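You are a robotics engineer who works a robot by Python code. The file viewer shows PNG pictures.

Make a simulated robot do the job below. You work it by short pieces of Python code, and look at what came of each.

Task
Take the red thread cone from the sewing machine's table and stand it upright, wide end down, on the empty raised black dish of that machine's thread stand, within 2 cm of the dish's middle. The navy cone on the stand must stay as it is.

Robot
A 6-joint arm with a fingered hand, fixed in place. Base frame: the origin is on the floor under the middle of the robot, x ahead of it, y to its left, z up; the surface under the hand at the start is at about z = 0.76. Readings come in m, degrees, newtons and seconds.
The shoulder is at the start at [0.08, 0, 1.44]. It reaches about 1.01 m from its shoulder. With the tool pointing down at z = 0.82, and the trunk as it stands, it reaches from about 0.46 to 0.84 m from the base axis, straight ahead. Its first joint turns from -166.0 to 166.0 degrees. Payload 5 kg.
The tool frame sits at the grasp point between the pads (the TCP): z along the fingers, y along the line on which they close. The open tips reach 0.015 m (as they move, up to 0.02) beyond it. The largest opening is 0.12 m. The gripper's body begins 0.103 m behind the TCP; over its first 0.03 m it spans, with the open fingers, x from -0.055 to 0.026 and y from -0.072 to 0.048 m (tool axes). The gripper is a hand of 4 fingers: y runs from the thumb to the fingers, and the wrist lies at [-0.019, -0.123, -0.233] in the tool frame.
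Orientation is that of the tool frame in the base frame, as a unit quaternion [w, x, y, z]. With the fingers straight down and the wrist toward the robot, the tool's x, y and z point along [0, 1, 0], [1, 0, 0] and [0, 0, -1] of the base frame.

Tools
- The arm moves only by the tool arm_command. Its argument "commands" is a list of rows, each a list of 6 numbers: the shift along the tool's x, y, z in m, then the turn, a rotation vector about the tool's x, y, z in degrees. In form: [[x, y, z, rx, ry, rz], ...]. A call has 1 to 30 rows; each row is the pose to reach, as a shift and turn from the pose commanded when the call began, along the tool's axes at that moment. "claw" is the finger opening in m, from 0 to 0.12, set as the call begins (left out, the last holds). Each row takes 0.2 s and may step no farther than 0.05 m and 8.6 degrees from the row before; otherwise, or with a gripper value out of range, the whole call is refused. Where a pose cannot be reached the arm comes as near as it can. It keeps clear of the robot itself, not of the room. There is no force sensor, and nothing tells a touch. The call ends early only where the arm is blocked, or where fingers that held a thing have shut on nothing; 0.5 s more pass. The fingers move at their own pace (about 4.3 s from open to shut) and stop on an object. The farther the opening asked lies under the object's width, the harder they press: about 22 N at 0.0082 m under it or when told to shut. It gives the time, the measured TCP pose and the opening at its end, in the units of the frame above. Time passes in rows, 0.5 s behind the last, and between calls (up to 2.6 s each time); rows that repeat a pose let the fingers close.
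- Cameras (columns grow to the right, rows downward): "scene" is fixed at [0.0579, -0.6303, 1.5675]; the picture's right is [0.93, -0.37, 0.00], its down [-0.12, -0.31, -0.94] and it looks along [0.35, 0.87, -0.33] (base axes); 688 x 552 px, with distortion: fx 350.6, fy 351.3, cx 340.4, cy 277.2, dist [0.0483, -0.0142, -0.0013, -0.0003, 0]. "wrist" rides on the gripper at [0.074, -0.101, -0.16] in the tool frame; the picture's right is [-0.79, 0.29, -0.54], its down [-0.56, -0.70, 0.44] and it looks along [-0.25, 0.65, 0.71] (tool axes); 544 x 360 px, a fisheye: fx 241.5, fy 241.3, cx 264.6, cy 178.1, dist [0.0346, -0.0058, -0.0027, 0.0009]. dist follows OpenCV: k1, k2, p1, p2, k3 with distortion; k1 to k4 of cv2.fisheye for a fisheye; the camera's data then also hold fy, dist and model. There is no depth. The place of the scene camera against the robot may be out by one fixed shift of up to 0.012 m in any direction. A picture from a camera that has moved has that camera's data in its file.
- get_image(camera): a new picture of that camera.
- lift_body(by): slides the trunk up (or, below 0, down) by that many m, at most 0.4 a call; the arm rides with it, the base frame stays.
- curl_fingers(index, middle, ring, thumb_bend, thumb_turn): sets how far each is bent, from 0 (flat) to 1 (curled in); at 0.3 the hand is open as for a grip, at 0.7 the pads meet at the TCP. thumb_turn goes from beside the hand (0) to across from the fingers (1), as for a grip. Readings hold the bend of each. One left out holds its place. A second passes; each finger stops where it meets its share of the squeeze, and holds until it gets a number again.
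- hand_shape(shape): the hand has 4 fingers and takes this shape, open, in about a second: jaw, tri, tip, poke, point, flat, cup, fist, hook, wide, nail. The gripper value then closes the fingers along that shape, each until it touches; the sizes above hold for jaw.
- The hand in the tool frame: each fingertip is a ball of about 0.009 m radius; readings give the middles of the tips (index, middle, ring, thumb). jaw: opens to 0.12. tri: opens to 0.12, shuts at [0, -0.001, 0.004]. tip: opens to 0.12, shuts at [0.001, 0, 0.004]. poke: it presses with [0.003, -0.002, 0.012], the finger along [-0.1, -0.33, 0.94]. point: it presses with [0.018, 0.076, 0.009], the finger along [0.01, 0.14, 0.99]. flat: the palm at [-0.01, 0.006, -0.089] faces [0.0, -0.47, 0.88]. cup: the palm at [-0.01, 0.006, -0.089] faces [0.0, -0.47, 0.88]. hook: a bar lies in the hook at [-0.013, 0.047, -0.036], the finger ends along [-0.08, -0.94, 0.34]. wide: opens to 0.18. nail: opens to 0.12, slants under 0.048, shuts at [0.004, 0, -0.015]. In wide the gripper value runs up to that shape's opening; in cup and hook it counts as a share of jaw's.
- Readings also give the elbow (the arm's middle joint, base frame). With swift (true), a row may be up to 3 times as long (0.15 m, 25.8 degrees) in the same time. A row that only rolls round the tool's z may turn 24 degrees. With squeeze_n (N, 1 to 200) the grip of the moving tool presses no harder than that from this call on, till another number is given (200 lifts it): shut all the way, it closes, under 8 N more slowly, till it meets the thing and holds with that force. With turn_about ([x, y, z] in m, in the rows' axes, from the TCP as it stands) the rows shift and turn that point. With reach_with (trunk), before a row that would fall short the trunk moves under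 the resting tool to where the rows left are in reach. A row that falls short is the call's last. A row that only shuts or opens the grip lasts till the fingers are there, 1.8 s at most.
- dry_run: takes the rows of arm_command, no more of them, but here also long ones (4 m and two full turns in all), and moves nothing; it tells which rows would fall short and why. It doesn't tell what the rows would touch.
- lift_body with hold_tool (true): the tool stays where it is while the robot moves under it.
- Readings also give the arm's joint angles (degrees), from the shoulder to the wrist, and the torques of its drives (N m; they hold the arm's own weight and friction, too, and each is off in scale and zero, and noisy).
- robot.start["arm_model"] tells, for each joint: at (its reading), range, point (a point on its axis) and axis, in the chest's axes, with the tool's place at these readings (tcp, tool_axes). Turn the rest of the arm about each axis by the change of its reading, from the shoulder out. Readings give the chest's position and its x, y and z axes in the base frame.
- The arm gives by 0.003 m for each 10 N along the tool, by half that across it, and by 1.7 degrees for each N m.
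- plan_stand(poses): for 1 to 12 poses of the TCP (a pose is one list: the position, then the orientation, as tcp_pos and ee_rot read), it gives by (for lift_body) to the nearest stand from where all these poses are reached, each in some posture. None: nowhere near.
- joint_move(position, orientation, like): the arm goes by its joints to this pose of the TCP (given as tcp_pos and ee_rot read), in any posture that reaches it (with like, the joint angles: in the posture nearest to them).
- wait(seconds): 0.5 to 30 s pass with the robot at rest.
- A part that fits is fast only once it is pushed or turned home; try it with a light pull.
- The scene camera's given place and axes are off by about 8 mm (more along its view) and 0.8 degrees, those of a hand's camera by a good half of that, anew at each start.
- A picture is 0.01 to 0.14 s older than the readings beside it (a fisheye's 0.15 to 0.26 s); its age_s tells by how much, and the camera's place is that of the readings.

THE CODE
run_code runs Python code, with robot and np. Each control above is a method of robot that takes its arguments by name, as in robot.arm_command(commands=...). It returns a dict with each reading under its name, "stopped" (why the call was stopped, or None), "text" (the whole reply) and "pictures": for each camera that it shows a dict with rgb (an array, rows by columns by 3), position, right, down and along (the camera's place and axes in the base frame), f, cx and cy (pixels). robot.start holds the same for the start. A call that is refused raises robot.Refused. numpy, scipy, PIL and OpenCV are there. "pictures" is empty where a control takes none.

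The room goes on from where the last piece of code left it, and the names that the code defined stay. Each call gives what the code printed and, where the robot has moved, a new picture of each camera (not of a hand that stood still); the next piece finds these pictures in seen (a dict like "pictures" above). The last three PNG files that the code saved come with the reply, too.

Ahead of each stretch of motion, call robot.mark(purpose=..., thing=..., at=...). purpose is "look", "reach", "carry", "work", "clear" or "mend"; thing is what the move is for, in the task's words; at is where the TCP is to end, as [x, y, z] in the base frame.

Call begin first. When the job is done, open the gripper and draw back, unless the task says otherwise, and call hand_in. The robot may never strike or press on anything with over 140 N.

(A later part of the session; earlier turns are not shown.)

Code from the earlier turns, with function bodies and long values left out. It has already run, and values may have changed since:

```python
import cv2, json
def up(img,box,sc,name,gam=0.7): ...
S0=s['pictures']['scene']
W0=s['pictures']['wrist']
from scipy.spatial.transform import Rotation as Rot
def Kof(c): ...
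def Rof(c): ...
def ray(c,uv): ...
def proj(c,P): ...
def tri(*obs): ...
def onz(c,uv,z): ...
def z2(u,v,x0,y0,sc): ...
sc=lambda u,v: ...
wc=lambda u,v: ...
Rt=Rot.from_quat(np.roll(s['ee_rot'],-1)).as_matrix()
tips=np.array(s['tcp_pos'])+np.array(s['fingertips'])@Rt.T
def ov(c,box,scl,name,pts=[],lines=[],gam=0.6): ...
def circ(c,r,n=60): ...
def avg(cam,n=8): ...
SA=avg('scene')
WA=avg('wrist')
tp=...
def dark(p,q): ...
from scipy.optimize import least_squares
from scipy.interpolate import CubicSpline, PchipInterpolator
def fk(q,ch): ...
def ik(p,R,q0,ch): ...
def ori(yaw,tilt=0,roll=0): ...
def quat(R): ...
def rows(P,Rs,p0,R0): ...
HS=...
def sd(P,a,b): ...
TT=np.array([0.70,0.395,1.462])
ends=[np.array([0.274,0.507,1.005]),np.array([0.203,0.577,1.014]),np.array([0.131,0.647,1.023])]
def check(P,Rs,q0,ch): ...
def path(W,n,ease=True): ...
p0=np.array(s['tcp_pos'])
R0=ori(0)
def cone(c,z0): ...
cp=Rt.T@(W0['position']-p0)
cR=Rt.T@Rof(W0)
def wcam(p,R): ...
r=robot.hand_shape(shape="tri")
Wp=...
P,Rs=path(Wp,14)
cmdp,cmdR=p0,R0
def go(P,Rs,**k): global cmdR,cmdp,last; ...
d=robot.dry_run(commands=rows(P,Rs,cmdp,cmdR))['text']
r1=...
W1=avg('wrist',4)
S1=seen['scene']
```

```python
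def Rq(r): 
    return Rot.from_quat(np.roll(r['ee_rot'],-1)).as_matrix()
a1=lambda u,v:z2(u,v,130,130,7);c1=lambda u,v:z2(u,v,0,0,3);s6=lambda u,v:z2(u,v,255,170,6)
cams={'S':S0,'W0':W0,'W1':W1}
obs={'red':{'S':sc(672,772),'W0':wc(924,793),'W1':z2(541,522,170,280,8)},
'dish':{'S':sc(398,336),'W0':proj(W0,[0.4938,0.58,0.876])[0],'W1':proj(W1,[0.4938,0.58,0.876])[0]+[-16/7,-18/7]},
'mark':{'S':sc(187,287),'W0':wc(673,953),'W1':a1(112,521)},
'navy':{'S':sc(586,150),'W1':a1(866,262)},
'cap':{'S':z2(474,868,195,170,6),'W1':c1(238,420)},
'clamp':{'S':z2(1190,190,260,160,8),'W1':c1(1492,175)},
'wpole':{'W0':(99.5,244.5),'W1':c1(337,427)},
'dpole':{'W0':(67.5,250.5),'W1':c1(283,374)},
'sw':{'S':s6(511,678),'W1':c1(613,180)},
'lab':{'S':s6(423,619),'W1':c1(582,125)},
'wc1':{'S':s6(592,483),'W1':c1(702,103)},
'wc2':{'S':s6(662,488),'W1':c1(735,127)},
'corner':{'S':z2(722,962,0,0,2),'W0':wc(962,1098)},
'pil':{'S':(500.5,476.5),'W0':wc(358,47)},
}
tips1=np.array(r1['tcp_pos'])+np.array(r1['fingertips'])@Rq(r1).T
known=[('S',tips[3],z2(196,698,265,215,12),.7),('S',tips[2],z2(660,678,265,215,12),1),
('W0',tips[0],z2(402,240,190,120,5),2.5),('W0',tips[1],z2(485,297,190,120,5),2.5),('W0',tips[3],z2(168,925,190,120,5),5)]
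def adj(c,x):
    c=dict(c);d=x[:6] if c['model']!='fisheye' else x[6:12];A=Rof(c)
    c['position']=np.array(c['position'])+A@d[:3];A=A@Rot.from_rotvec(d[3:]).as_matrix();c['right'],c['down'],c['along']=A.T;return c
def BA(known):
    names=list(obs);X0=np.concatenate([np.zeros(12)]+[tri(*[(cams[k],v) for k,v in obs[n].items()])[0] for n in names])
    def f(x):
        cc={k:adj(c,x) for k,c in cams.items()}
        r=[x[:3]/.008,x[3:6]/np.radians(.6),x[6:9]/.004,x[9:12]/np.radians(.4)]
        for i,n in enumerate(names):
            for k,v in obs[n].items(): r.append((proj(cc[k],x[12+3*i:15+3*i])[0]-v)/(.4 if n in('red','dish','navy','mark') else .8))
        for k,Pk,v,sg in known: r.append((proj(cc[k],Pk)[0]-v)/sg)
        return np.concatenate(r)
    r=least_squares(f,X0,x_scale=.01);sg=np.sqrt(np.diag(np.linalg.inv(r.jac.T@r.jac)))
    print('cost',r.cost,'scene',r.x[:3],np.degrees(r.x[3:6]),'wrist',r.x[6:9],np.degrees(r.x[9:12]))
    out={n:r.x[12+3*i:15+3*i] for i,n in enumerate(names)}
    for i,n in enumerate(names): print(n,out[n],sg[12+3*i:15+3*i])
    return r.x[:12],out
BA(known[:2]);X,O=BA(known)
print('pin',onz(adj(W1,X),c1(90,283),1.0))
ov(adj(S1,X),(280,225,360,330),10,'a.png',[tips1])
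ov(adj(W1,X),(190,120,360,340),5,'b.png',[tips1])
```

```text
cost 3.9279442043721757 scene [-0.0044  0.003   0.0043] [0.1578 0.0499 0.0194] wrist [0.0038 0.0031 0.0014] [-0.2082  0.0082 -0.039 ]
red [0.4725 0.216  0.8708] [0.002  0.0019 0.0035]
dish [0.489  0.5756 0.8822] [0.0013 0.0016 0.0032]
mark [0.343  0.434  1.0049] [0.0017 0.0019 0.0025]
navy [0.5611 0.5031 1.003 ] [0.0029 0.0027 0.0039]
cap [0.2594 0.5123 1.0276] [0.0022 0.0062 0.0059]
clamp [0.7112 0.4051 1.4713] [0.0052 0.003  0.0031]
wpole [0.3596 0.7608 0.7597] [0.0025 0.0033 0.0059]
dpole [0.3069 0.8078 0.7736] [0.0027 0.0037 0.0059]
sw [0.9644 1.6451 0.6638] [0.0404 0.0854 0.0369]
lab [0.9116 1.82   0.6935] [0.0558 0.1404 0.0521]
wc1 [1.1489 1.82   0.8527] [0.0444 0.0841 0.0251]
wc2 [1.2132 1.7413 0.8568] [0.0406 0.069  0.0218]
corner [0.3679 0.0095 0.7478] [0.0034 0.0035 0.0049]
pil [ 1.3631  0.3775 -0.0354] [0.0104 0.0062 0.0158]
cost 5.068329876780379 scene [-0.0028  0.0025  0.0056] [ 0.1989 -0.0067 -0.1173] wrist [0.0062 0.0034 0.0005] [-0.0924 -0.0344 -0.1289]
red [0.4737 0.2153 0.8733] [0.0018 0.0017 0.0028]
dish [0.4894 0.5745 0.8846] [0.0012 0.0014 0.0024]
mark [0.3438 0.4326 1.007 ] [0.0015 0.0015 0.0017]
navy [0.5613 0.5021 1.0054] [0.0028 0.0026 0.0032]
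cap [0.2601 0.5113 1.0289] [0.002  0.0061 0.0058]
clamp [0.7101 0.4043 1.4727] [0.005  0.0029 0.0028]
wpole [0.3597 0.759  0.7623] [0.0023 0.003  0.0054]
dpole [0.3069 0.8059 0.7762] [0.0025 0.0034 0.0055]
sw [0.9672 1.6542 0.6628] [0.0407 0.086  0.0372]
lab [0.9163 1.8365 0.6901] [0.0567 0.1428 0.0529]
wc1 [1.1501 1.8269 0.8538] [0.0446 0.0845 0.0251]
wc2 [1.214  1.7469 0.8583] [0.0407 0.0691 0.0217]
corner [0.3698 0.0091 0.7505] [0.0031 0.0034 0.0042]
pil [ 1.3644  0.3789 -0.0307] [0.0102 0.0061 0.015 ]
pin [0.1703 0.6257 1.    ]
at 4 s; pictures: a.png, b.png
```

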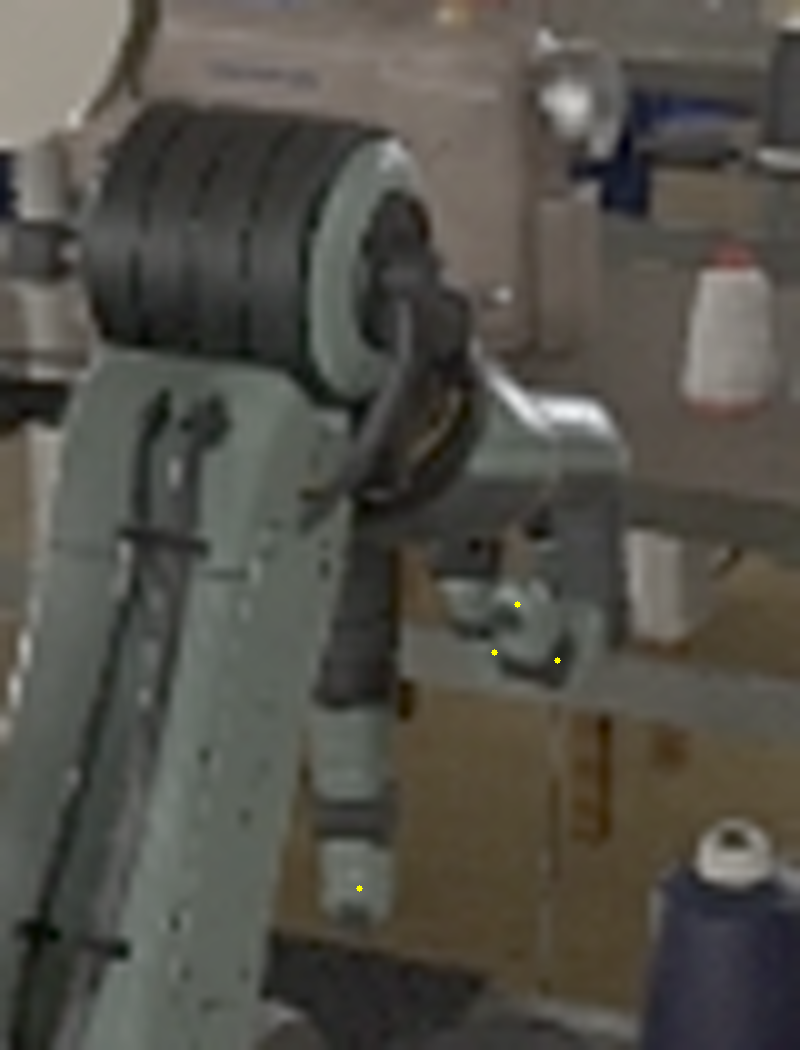

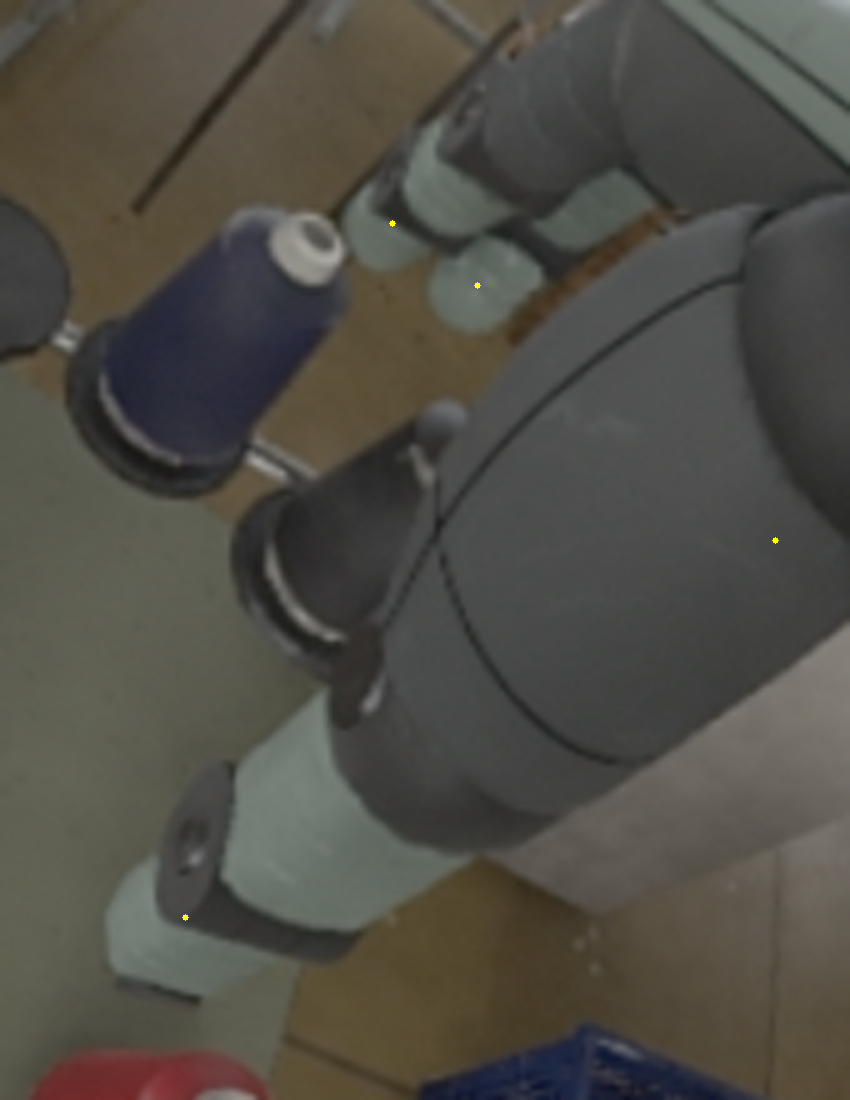

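```python
G=np.array([0.4733,0.2155,0.831])
def path2(W,n,ramp=3.):
    W=np.array(W,float);d=np.r_[0,np.cumsum(np.linalg.norm(np.diff(W[:,:3],axis=0),axis=1))];cs=PchipInterpolator(d/d[-1],W)
    v=np.minimum(1,np.minimum(np.arange(1,n+1)/2.5,np.arange(n,0,-1)/ramp))
    Xx=cs(np.cumsum(v)/v.sum());return Xx[:,:3],[ori(*x[3:]) for x in Xx]
P,Rs=path2([[*cmdp,48,11,0],[0.448,0.253,1.01,48,7.5,0],[G[0],G[1],0.895,48,6,0],[*G,48,6,0]],13,5.)
check(P,Rs,np.array(last['joint angles']),last['chest position'])
d=robot.dry_run(commands=rows(P,Rs,cmdp,cmdR))['text'];print(d)
if d.startswith('every row'):
    robot.mark(purpose="reach",thing="red thread cone",at=G.tolist())
    r2=go(P,Rs)
    W2=avg('wrist',3);S2=avg('scene',2)
    tips2=np.array(r2['tcp_pos'])+np.array(r2['fingertips'])@Rq(r2).T
    ov(adj(S2,X),(310,330,410,440),10,'a.png',[tips2],cone(G,0.752))
    ov(adj(W2,X),(150,120,360,340),5,'b.png',[tips2],cone(G,0.752))
```

```text
[0.395 0.332 1.122] [ -42.    9.  143.    5. -105.   -3.]  elb [0.16 0.07 1.05] thr [0.065, 0.106, 0.142]
[0.407 0.314 1.103] [ -38.    7.  142.    8. -102.   -5.]  elb [0.15 0.05 1.04] thr [0.087, 0.131, 0.167]
[0.421 0.294 1.078] [-33.   4. 140.  11. -98.  -9.]  elb [0.13 0.04 1.04] thr [0.117, 0.162, 0.195]
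[0.433 0.276 1.052] [-29.   1. 137.  13. -95. -12.]  elb [0.12 0.02 1.03] thr [0.147, 0.189, 0.223]
[0.443 0.26  1.024] [-26.  -1. 134.  15. -91. -16.]  elb [0.11 0.01 1.03] thr [0.172, 0.217, 0.252]
[0.453 0.246 0.996] [-23.  -3. 131.  17. -87. -20.]  elb [0.1  0.01 1.03] thr [0.197, 0.244, 0.281]
[0.462 0.232 0.965] [-20.  -4. 127.  19. -83. -23.]  elb [0.09 0.   1.03] thr [0.225, 0.274, 0.312]
[0.47  0.221 0.932] [-18.  -5. 122.  21. -78. -27.]  elb [0.08 0.   1.03] thr [0.252, 0.303, 0.343]
[0.473 0.216 0.899] [-17.  -6. 117.  22. -74. -30.]  elb [ 0.07 -0.    1.03] thr [0.274, 0.328, 0.369]
[0.473 0.216 0.872] [-17.  -7. 114.  22. -69. -32.]  elb [ 0.07 -0.    1.03] thr [0.288, 0.344, 0.386]
[0.473 0.216 0.852] [-17.  -8. 111.  23. -66. -33.]  elb [ 0.06 -0.    1.03] thr [0.299, 0.355, 0.399]
[0.473 0.216 0.838] [-17.  -8. 108.  23. -64. -34.]  elb [ 0.06 -0.01  1.03] thr [0.304, 0.36, 0.405]
[0.473 0.216 0.831] [-17.  -8. 107.  23. -63. -35.]  elb [ 0.06 -0.01  1.03] thr [0.306, 0.363, 0.408]
every row is in reach
fingertips at the last pose, as now bent (base frame): [[0.511, 0.274, 0.834], [0.528, 0.26, 0.833], [0.488, 0.183, 0.895], [0.427, 0.164, 0.822]]
time_s: 7.2
tcp_pos: [0.4737, 0.2158, 0.8288]
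ee_rot: [0.019, 0.36, 0.932, 0.049]
width: 0.1185
shape: tri
bend: [0.31, 0.3, 0.95, 0.3, 0.97]
fingertips: [[0.0109, 0.0685, 0.0046], [-0.0115, 0.069, 0.0048], [-0.033, -0.0081, -0.0654], [-0.0002, -0.0696, 0.0022]]
joint angles: [-16.9, -8.0, 0.0, 107.3, 23.4, -62.6, -34.9]
joint torques: [1.37, 8.44, -0.74, 9.6, 0.58, 1.19, -0.44]
elbow: [0.0619, -0.0069, 1.0297]
joints allow a turn about the tool's z of: [130.0, -100.0]
trunk travel left (down, up): [-0.719, 0.121]
chest position: [-0.0006, -0.0, 1.4407]
chest axes: [[1.0, 0.0, -0.0001], [0.0, 1.0, 0.0], [0.0001, 0.0, 1.0]]
err [ 0.0004  0.0003 -0.0022] [ 0.0112 -0.0206 -0.2401]
wrist noise 0.545432 None
scene noise 0.40319687 None
at 7 s; pictures: scene, wrist, a.png, b.png
```

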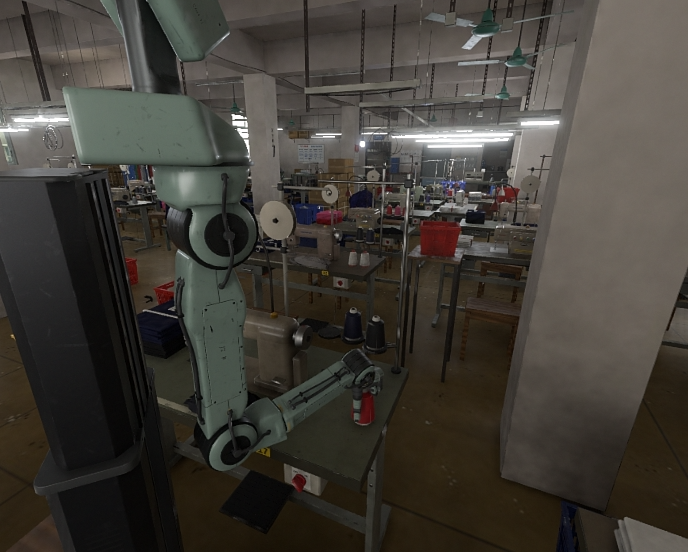

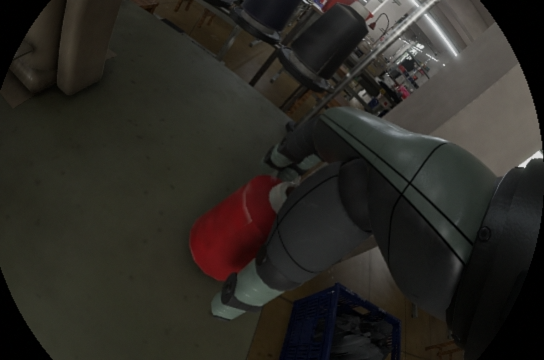

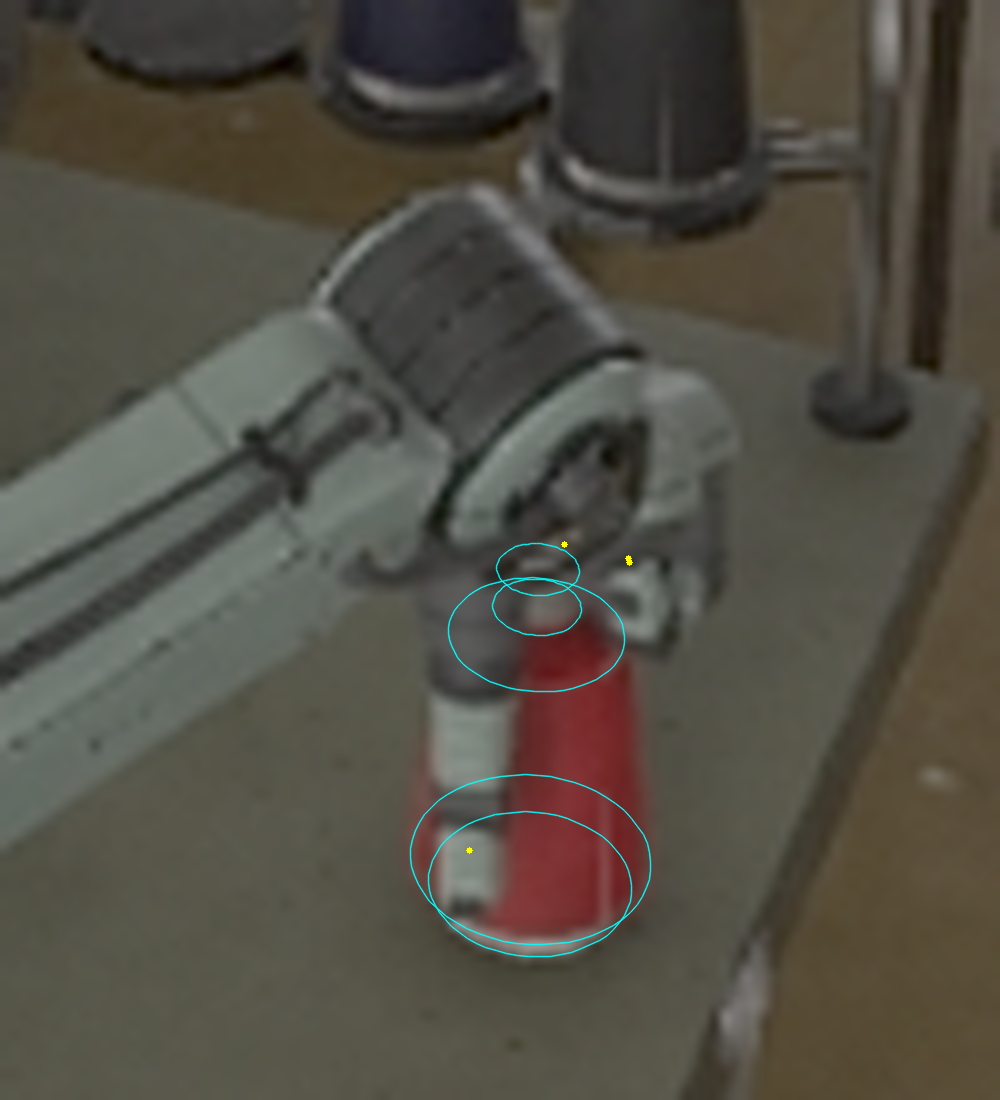

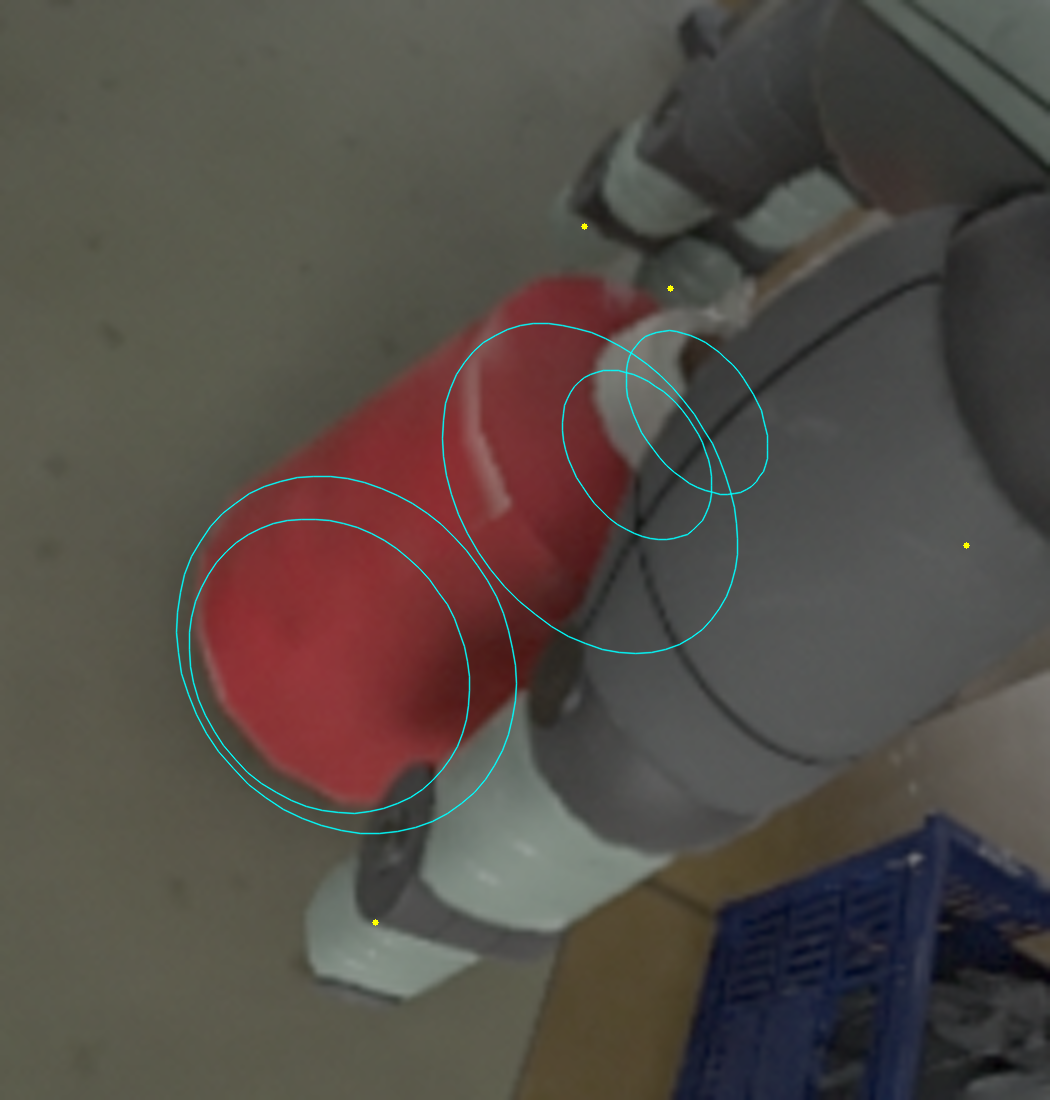

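```python
from scipy.spatial import ConvexHull
print(W2['position'],r2['pictures']['wrist']['position'] if 'wrist' in r2['pictures'] else None)
def edge(c,box,keep,k=4,step=10):
    x0,y0,x1,y1=box;im=cv2.resize(c['rgb'][y0:y1,x0:x1].astype(np.float32),None,fx=k,fy=k,interpolation=cv2.INTER_CUBIC)
    d=im[...,0]-im[...,1];m=(d>0.45*np.median(d[d>25])).astype(np.uint8)
    ct=max(cv2.findContours(m,cv2.RETR_EXTERNAL,cv2.CHAIN_APPROX_NONE)[0],key=cv2.contourArea)[:,0][::step]
    p=(ct+.5)/k-.5+[x0,y0];return np.array([q for q in p if keep(*q)])
E={'S':edge(SA,(345,378,382,432),lambda u,v:391<v<421,step=6),
'W0':edge(WA,(288,285,345,325),lambda u,v:299<u<329,step=6),
'W1':edge(W1,(188,322,255,360),lambda u,v:v<357 and u<238),
'W2':edge(W2,(180,165,300,290),lambda u,v:(u<222) or (v<200 and u<266) or (v<235 and u<240),step=16)}
cams['W2']=W2
def sil(c,pos,prof,pts,Rc=np.eye(3)):
    U=proj(c,np.vstack([circ([0,0,h],r,48) for h,r in prof])@Rc.T+pos);eq=ConvexHull(U).equations
    return (pts@eq[:,:2].T+eq[:,2]).max(1)
obs['pb']={'S':sc(928,643),'W2':z2(705,35,150,120,5)}
known2=known+[('S',tips1[3],z2(357,890,280,225,10),.8)]
names=list(obs);pr0=np.array([-.113,.037,-.105,.039,-.026,.029,-.016,.024])
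X0=np.concatenate([X]+[tri(*[(adj(cams[k],X),v) for k,v in obs[n].items()])[0] for n in names]+[pr0])
def f(x):
    cc={k:adj(c,x) for k,c in cams.items()}
    r=[x[:3]/.008,x[3:6]/np.radians(.6),x[6:9]/.004,x[9:12]/np.radians(.4),(x[-8:]-pr0)/.004]
    for i,n in enumerate(names):
        for k,v in obs[n].items(): r.append((proj(cc[k],x[12+3*i:15+3*i])[0]-v)/(.4 if n in('red','dish','navy','mark') else 3 if n=='pb' else .8))
    for k,Pk,v,sg in known2: r.append((proj(cc[k],Pk)[0]-v)/sg)
    for k,e in E.items(): r.append(sil(cc[k],x[12:15],x[-8:].reshape(4,2),e)/1.)
    return np.concatenate(r)
rr=least_squares(f,X0,x_scale=.01,loss='soft_l1',f_scale=1.5);x=rr.x;X2=x[:12];O2={n:x[12+3*i:15+3*i] for i,n in enumerate(names)};prof=x[-8:].reshape(4,2)
print(rr.cost,x[:3],np.degrees(x[3:6]),x[6:9],np.degrees(x[9:12]));print({k:O2[k] for k in('red','dish','navy','corner','pb')},prof)
print('cone top in tool',Rq(r2).T@(O2['red']-r2['tcp_pos']))
def cone2(pos,Rc=np.eye(3)): return [circ([0,0,h],r)@Rc.T+pos for h,r in list(prof)+[(0,.012)]]
ov(adj(W2,X2),(150,120,360,340),5,'b.png',[tips2],cone2(O2['red']))
```

```text
[0.3414 0.1784 0.9779] None
213.56848148698876 [-0.0022  0.002   0.0185] [ 0.1984  0.018  -0.5901] [0.005  0.0057 0.0078] [ 0.2103  0.2891 -0.4154]
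{'red': array([0.4784, 0.2191, 0.8754]), 'dish': array([0.492 , 0.5723, 0.8869]), 'navy': array([0.5621, 0.501 , 1.0068]), 'corner': array([0.3768, 0.0126, 0.7547]), 'pb': array([0.7196, 0.4253, 0.7484])} [[-0.1125  0.0359]
 [-0.1074  0.0372]
 [-0.0324  0.0294]
 [-0.0245  0.0188]]
cone top in tool [-0.0012  0.0105 -0.0458]
at 7 s; pictures: b.png
```

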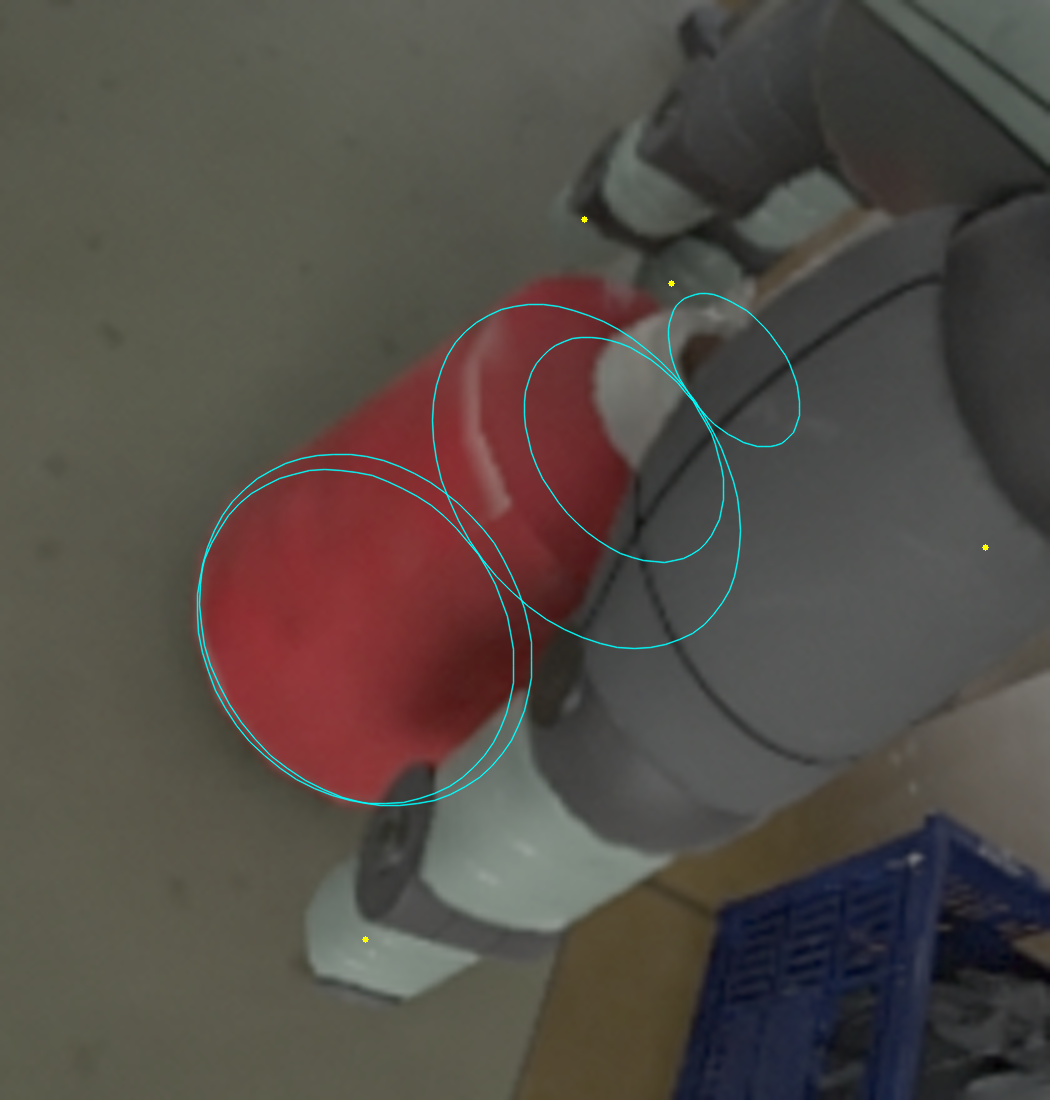

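```python
def edge(c,box,keep,k=4,step=10):
    x0,y0,x1,y1=box;im=cv2.resize(c['rgb'][y0:y1,x0:x1].astype(np.float32),None,fx=k,fy=k,interpolation=cv2.INTER_CUBIC)
    d=(im[...,0]-im[...,1])/(im[...,0]+im[...,1]+8);m=(d>0.42*np.median(d[d>.35])).astype(np.uint8)
    ct=max(cv2.findContours(m,cv2.RETR_EXTERNAL,cv2.CHAIN_APPROX_NONE)[0],key=cv2.contourArea);h=cv2.convexHull(ct)
    ct=np.array([q for q in ct[:,0][::step] if cv2.pointPolygonTest(h,(float(q[0]),float(q[1])),True)<2.5])
    p=(ct+.5)/k-.5+[x0,y0];return np.array([q for q in p if keep(*q)])
keepW=lambda u,v:(u<222) or (v<200 and u<268) or (v<235 and u<240)
E={'S':edge(SA,(345,378,382,432),lambda u,v:391<v<421,step=6),
'W0':edge(WA,(288,285,345,325),lambda u,v:299<u<329,step=6),
'W1':edge(W1,(188,322,255,360),lambda u,v:v<357 and u<238),
'W2':edge(W2,(180,165,300,290),keepW,step=16)}
X0=np.r_[X0[:12+3*len(names)],np.zeros(18),pr0]
def jit(c,d):
    c=dict(c);c['position']=c['position']+d[:3];A=Rot.from_rotvec(d[3:]).as_matrix()@Rof(c);c['right'],c['down'],c['along']=A.T;return c
def mk(x):
    cc={k:adj(c,x) for k,c in cams.items()};J=x[-26:-8].reshape(3,6)
    for k,d in zip(['W0','W1','W2'],J): cc[k]=jit(cc[k],d)
    return cc,J
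def f(x):
    cc,J=mk(x)
    r=[x[:3]/.008,x[3:6]/np.radians(.6),x[6:9]/.004,x[9:12]/np.radians(.4),(x[-8:]-pr0)/.004,J[:,:3].ravel()/.001,J[:,3:].ravel()/np.radians(.15)]
    for i,n in enumerate(names):
        for k,v in obs[n].items(): r.append((proj(cc[k],x[12+3*i:15+3*i])[0]-v)/(.4 if n in('red','dish','navy','mark') else 3 if n=='pb' else .8))
    for k,Pk,v,sg in known2: r.append((proj(cc[k],Pk)[0]-v)/sg)
    for k,e in E.items(): r.append(sil(cc[k],x[12:15],x[-8:].reshape(4,2),e)/1.)
    return np.concatenate(r)
rr=least_squares(f,X0,x_scale=.01,loss='soft_l1',f_scale=1.5);x=rr.x;X2=x[:12];O2={n:x[12+3*i:15+3*i] for i,n in enumerate(names)};prof=x[-8:].reshape(4,2)
print(rr.cost,x[:3],np.degrees(x[3:6]),x[6:9],np.degrees(x[9:12]));print({k:O2[k] for k in('red','dish','navy','corner','pb')},prof,mk(x)[1])
print('cone top in tool',Rq(r2).T@(O2['red']-r2['tcp_pos']))
ov(mk(x)[0]['W2'],(150,120,360,340),5,'b.png',[tips2],cone2(O2['red']))
```

```text
14.143885760835559 [-0.0008  0.0037  0.0103] [ 0.2892 -0.1001 -0.3672] [0.0058 0.0043 0.0019] [ 0.0347  0.0564 -0.1651]
{'red': array([0.4755, 0.2168, 0.8746]), 'dish': array([0.4896, 0.5739, 0.8867]), 'navy': array([0.5613, 0.5023, 1.0068]), 'corner': array([0.3725, 0.0105, 0.7526]), 'pb': array([0.7211, 0.427 , 0.747 ])} [[-0.1129  0.0362]
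 [-0.1071  0.0385]
 [-0.0247  0.0302]
 [-0.0171  0.0287]] [[ 0.0002 -0.0002  0.0002 -0.0002 -0.0004 -0.0009]
 [ 0.0005  0.0003  0.0001  0.0001 -0.0011  0.0015]
 [-0.0005 -0.0006 -0.0003 -0.0006  0.001  -0.0004]]
cone top in tool [-0.0007  0.0068 -0.0453]
at 7 s; pictures: b.png
```

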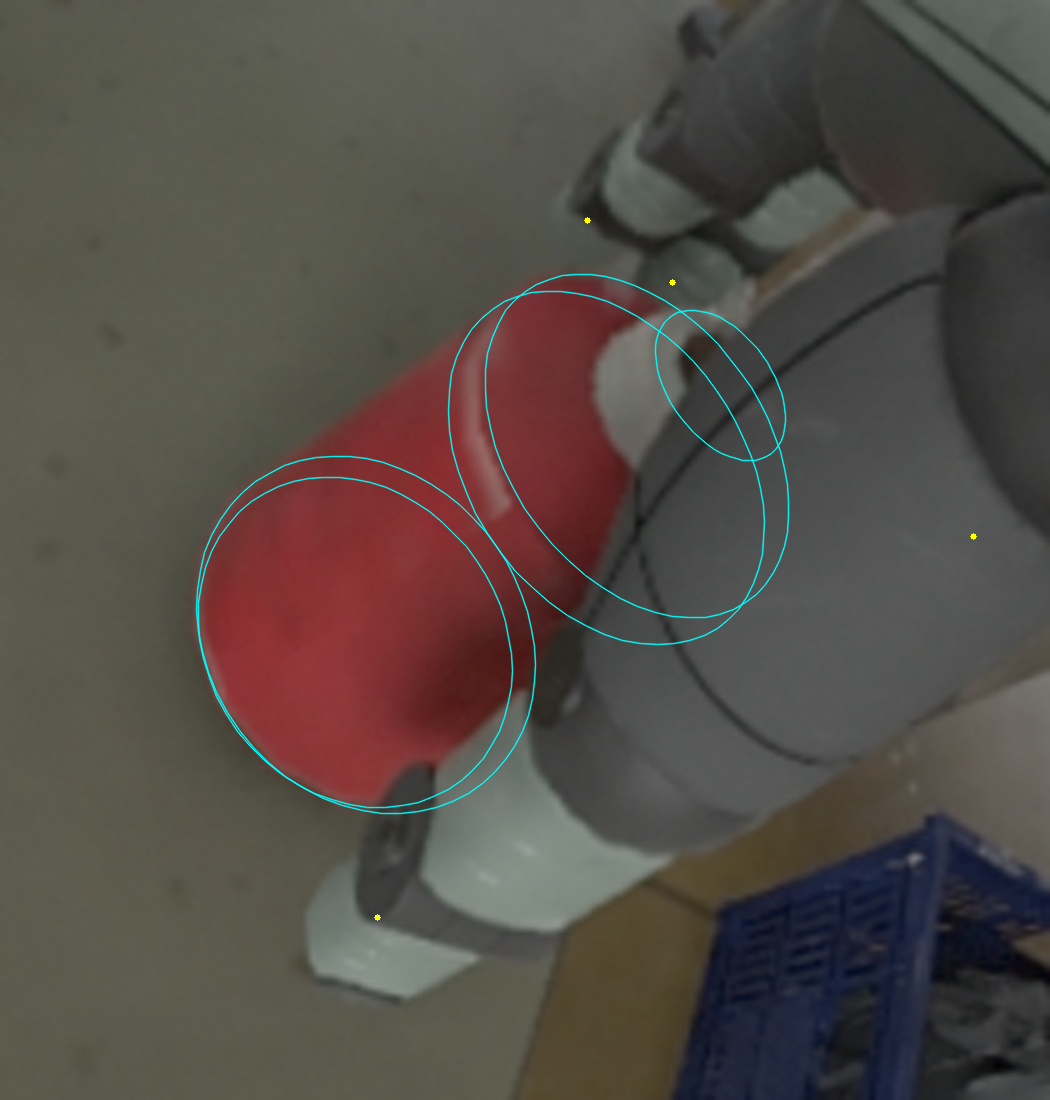

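```python
robot.mark(purpose="reach",thing="red thread cone",at=G.tolist())
r3=go([cmdp]*2,[cmdR]*2,claw=0.0,squeeze_n=12)
W3=avg('wrist',3)
tips3=np.array(r3['tcp_pos'])+np.array(r3['fingertips'])@Rq(r3).T
ov(adj(W3,X2),(150,120,360,340),5,'b.png',[tips3],cone2(O2['red']))
```

```text
time_s: 10.5
tcp_pos: [0.4737, 0.2159, 0.8292]
ee_rot: [0.019, 0.36, 0.932, 0.049]
width: 0.0524
shape: tri
bend: [0.52, 0.53, 1.0, 0.52, 1.0]
fingertips: [[0.0117, 0.0344, 0.0048], [-0.0124, 0.0337, 0.0042], [-0.0332, -0.007, -0.0738], [0.0001, -0.038, 0.0039]]
joint angles: [-16.9, -8.0, 0.0, 107.4, 23.3, -62.7, -34.8]
joint torques: [1.54, 7.73, -0.54, 9.38, 0.6, 1.01, -0.52]
elbow: [0.0619, -0.0069, 1.0297]
joints allow a turn about the tool's z of: [130.0, -100.0]
trunk travel left (down, up): [-0.719, 0.121]
chest position: [-0.0007, 0.0001, 1.4407]
chest axes: [[1.0, 0.0, 0.0], [0.0, 1.0, -0.0001], [0.0, 0.0001, 1.0]]
err [ 0.0004  0.0004 -0.0018] [ 0.0112 -0.0206 -0.2401]
wrist noise 0.9656972 None
at 11 s; pictures: scene, wrist, b.png
```

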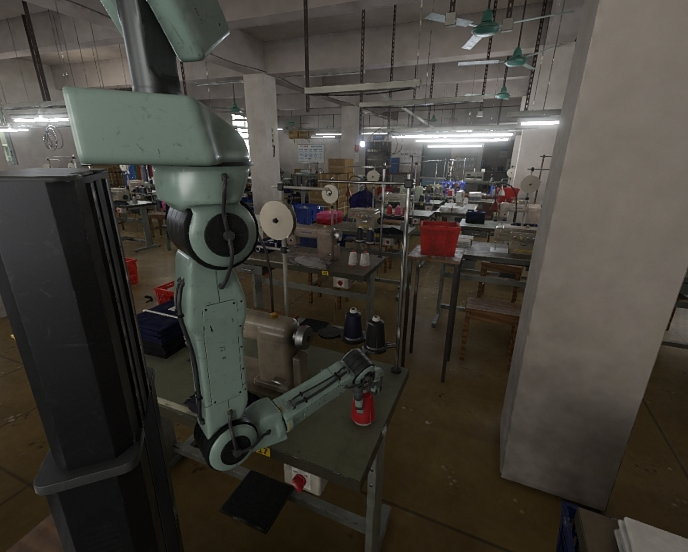

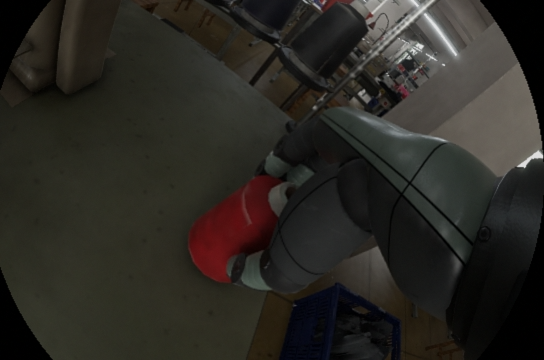

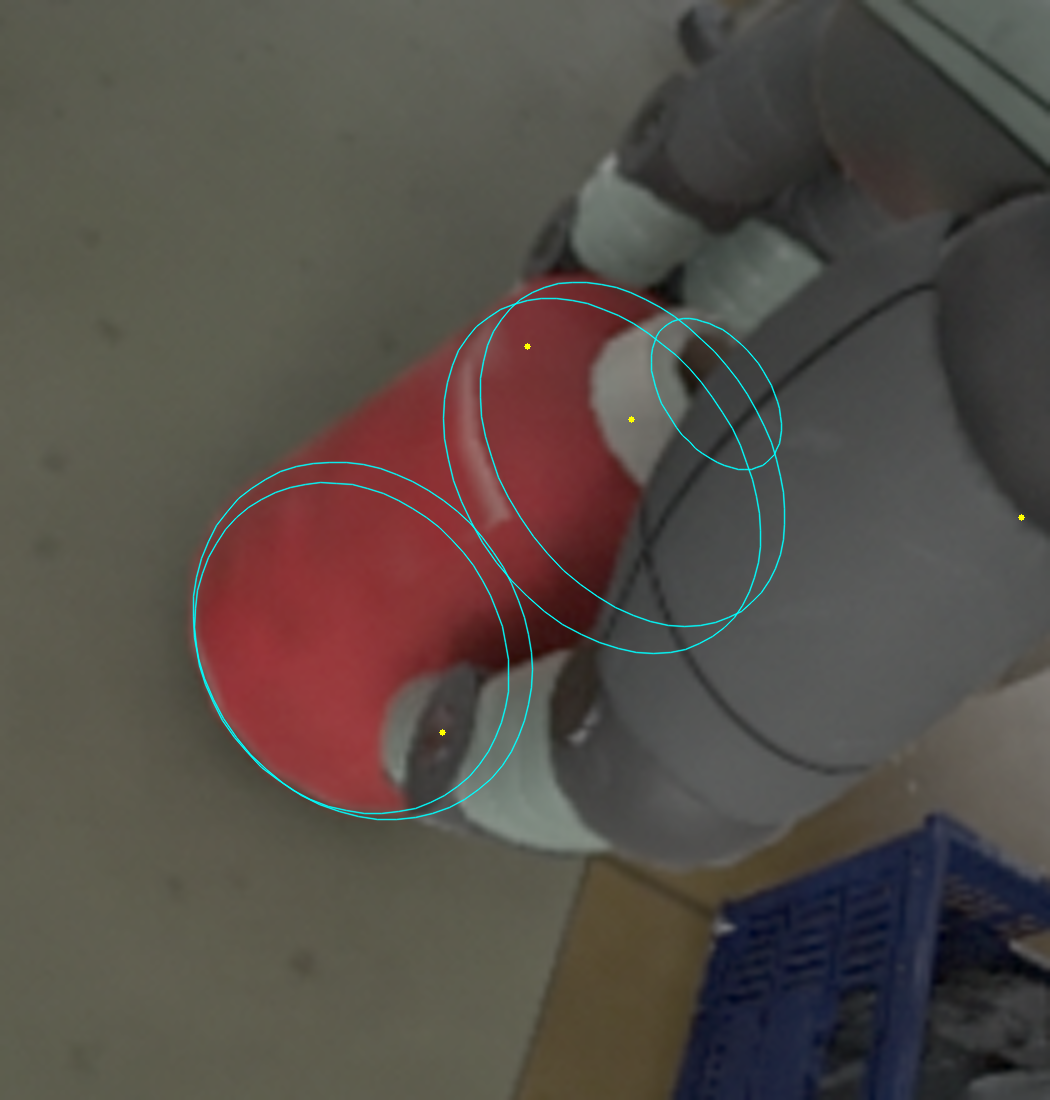

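```python
def plane(c,pp):
    D=np.array([ray(c,p)[1] for p in pp]);return np.linalg.svd(D)[2][-1],c['position']
n0,o0=plane(adj(W0,X2),tp);n1,o1=plane(adj(W1,X2),[c1(92,262),c1(440,113),c1(600,70),c1(1425,76),c1(1300,48)])
ln=lambda z:np.linalg.solve([n0,n1,[0,0,1]],[n0@o0,n1@o1,z]);print(ln(1.02),ln(1.465));TT=ln(1.465);ends=[ln(1.02)]
HS[:7]=[[.012,.034,.004,.012],[-.012,.034,0,.012],[0,-.038,0,.012],[.01,.05,-.03,.015],[-.036,.012,-.037,.015],[.008,.04,-.08,.018],[-.042,.035,-.08,.018]]
Dp=np.array([0.4896,0.5739,0.963])
Wp=[[*cmdp,48,6,0],[0.4725,0.2205,0.88,48,6,0],[0.464,0.30,0.975,52,6,0],[0.458,0.42,1.005,57,6,0],[0.463,0.515,1.005,60,6,0],[0.484,0.566,0.997,60,6,0],[Dp[0],Dp[1],0.981,60,6,0]]
P,Rs=path2(Wp,19,6.)
check(P,Rs,np.array(last['joint angles']),last['chest position'])
nv=O2['navy']
for p,R in list(zip(P,Rs))[8:]+[(Dp,ori(60,6))]:
    H=p+HS[:,:3]@R.T
    print(p.round(3),'cone-navy',round(np.linalg.norm(p[:2]-nv[:2])-.077,3),'hand-navy',round((sd(H,nv-[0,0,.12],nv-[0,0,.025])-HS[:,3]-.034).min(),3),'hand-machine',round((sd(H,np.array([.345,.432,.965]),np.array([.1,.68,.965]))-HS[:,3]-.055).min(),3))
print(robot.dry_run(commands=rows(P,Rs,cmdp,cmdR))['text'])
```

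```text
[0.1674 0.604  1.02  ] [0.6412 0.441  1.465 ]
[0.473 0.216 0.844] [-17.  -8. 109.  23. -65. -34.]  elb [ 0.06 -0.    1.03] thr [0.391]
[0.473 0.218 0.867] [-17.  -7. 113.  22. -68. -32.]  elb [ 0.07 -0.    1.03] thr [0.379]
[0.472 0.225 0.895] [-18.  -6. 117.  21. -72. -29.]  elb [ 0.07 -0.    1.03] thr [0.364]
[0.47  0.24  0.921] [-21.  -5. 120.  19. -76. -26.]  elb [0.08 0.   1.03] thr [0.337]
[0.468 0.261 0.946] [-24.  -2. 122.  18. -80. -23.]  elb [0.1  0.01 1.03] thr [0.305]
[0.465 0.285 0.966] [-27.   0. 122.  16. -83. -20.]  elb [0.12 0.02 1.03] thr [0.274]
[0.463 0.309 0.979] [-30.   3. 122.  15. -84. -18.]  elb [0.13 0.03 1.04] thr [0.248]
[0.461 0.336 0.989] [-34.   5. 121.  14. -85. -16.]  elb [0.14 0.04 1.04] thr [0.222]
[0.46  0.365 0.998] [-37.   8. 119.  12. -86. -14.]  elb [0.16 0.06 1.04] thr [0.194]
[0.458 0.396 1.003] [-40.  11. 116.  11. -85. -13.]  elb [0.17 0.07 1.05] thr [0.168]
[0.458 0.426 1.005] [-43.  14. 113.  10. -84. -12.]  elb [0.18 0.09 1.05] thr [0.146]
[0.459 0.456 1.005] [-45.  16. 109.   9. -83. -11.]  elb [0.19 0.11 1.06] thr [0.128]
[0.46  0.486 1.005] [-47.  19. 104.   8. -81. -10.]  elb [0.2  0.13 1.07] thr [0.105]
[0.463 0.515 1.005] [-49.  22.  99.   8. -79.  -9.]  elb [0.2  0.14 1.08] thr [0.078]
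[0.471 0.54  1.003] [-50.  25.  94.   7. -77.  -9.]  elb [0.21 0.16 1.09] thr [0.055]
[0.48  0.559 1.   ] [-51.  28.  89.   6. -74.  -8.]  elb [0.22 0.17 1.1 ] thr [0.043]
[0.485 0.568 0.995] [-51.  29.  86.   6. -73.  -9.]  elb [0.22 0.18 1.1 ] thr [0.041]
[0.488 0.572 0.986] [-51.  29.  84.   6. -71.  -9.]  elb [0.23 0.18 1.1 ] thr [0.045]
[0.49  0.574 0.981] [-51.  29.  83.   6. -70.  -9.]  elb [0.23 0.18 1.11] thr [0.048]
[0.46  0.365 0.998] cone-navy 0.094 hand-navy 0.086 hand-machine 0.066
[0.458 0.396 1.003] cone-navy 0.071 hand-navy 0.07 hand-machine 0.052
[0.458 0.426 1.005] cone-navy 0.051 hand-navy 0.05 hand-machine 0.039
[0.459 0.456 1.005] cone-navy 0.036 hand-navy 0.037 hand-machine 0.034
[0.46  0.486 1.005] cone-navy 0.025 hand-navy 0.032 hand-machine 0.035
[0.463 0.515 1.005] cone-navy 0.022 hand-navy 0.038 hand-machine 0.04
[0.471 0.54  1.003] cone-navy 0.021 hand-navy 0.037 hand-machine 0.052
[0.48  0.559 1.   ] cone-navy 0.022 hand-navy 0.037 hand-machine 0.066
[0.485 0.568 0.995] cone-navy 0.024 hand-navy 0.037 hand-machine 0.072
[0.488 0.572 0.986] cone-navy 0.024 hand-navy 0.033 hand-machine 0.074
[0.49  0.574 0.981] cone-navy 0.024 hand-navy 0.031 hand-machine 0.074
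[0.49  0.574 0.963] cone-navy 0.024 hand-navy 0.024 hand-machine 0.07
every row is in reach
fingertips at the last pose, as now bent (base frame): [[0.497, 0.611, 0.98], [0.517, 0.598, 0.981], [0.511, 0.545, 1.054], [0.471, 0.542, 0.973]]
at 11 s; pictures: scene, wrist
```

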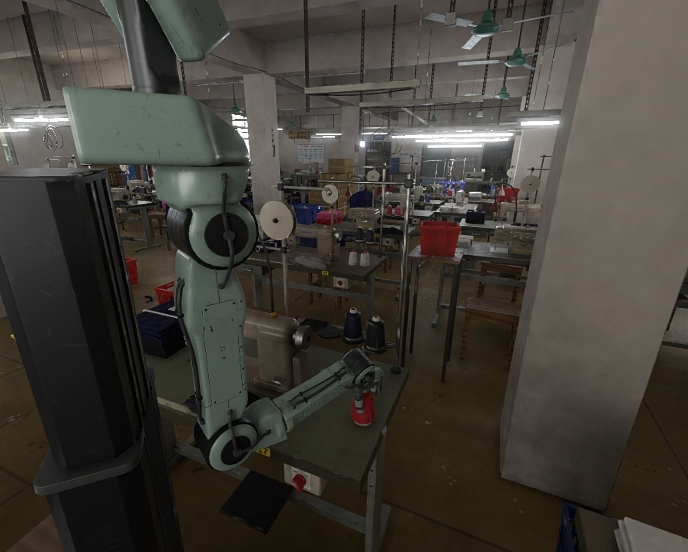

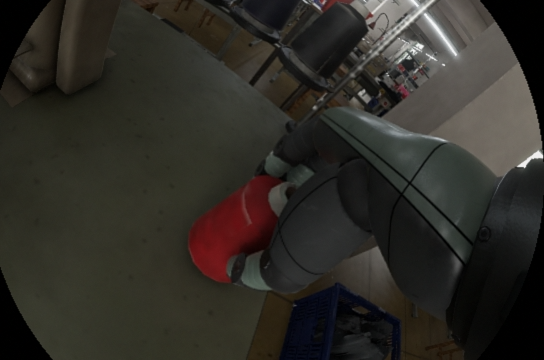

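```python
Wp=[[*cmdp,48,6,0],[0.4725,0.2205,0.88,48,6,0],[0.464,0.30,0.975,52,6,0],[0.456,0.42,1.005,56,6,0],[0.460,0.517,1.005,58,6,0],[0.483,0.567,0.997,58,6,0],[Dp[0],Dp[1],0.982,58,6,0]]
P,Rs=path2(Wp,19,6.)
robot.mark(purpose="carry",thing="red thread cone",at=Dp.tolist())
r4=go(P,Rs)
W4=avg('wrist',3);S4=avg('scene',3)
rel=Rq(r3).T@(O2['red']-r3['tcp_pos']);top4=r4['tcp_pos']+Rq(r4)@rel
ov(adj(W4,X2),(130,120,360,340),5,'b.png',[],cone2(top4)+[circ(O2['dish'],.045)])
ov(adj(S4,X2),(290,270,390,360),10,'a.png',[],cone2(top4)+[circ(O2['dish'],.045)])
```

```text
time_s: 14.7
tcp_pos: [0.4895, 0.5749, 0.982]
ee_rot: [0.014, 0.278, 0.959, 0.05]
width: 0.0522
shape: tri
bend: [0.52, 0.54, 1.0, 0.52, 1.0]
fingertips: [[0.0117, 0.0344, 0.0048], [-0.0124, 0.0337, 0.0042], [-0.034, -0.0045, -0.0787], [0.0001, -0.038, 0.0039]]
joint angles: [-51.6, 29.4, 0.0, 83.6, 4.5, -70.2, -5.9]
joint torques: [0.74, 24.04, -0.18, 9.52, -0.13, 1.64, -0.38]
elbow: [0.2221, 0.1831, 1.1047]
joints allow a turn about the tool's z of: [110.0, -80.0]
trunk travel left (down, up): [-0.719, 0.121]
chest position: [-0.0004, 0.0005, 1.4407]
chest axes: [[1.0, 0.0, -0.0002], [0.0, 1.0, -0.0003], [0.0002, 0.0003, 1.0]]
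err [-0.0001  0.001   0.    ] [-0.0105  0.0708 -0.3293]
wrist noise 1.2875702 None
scene noise 0.540682 None
at 15 s; pictures: scene, wrist, b.png, a.png
```

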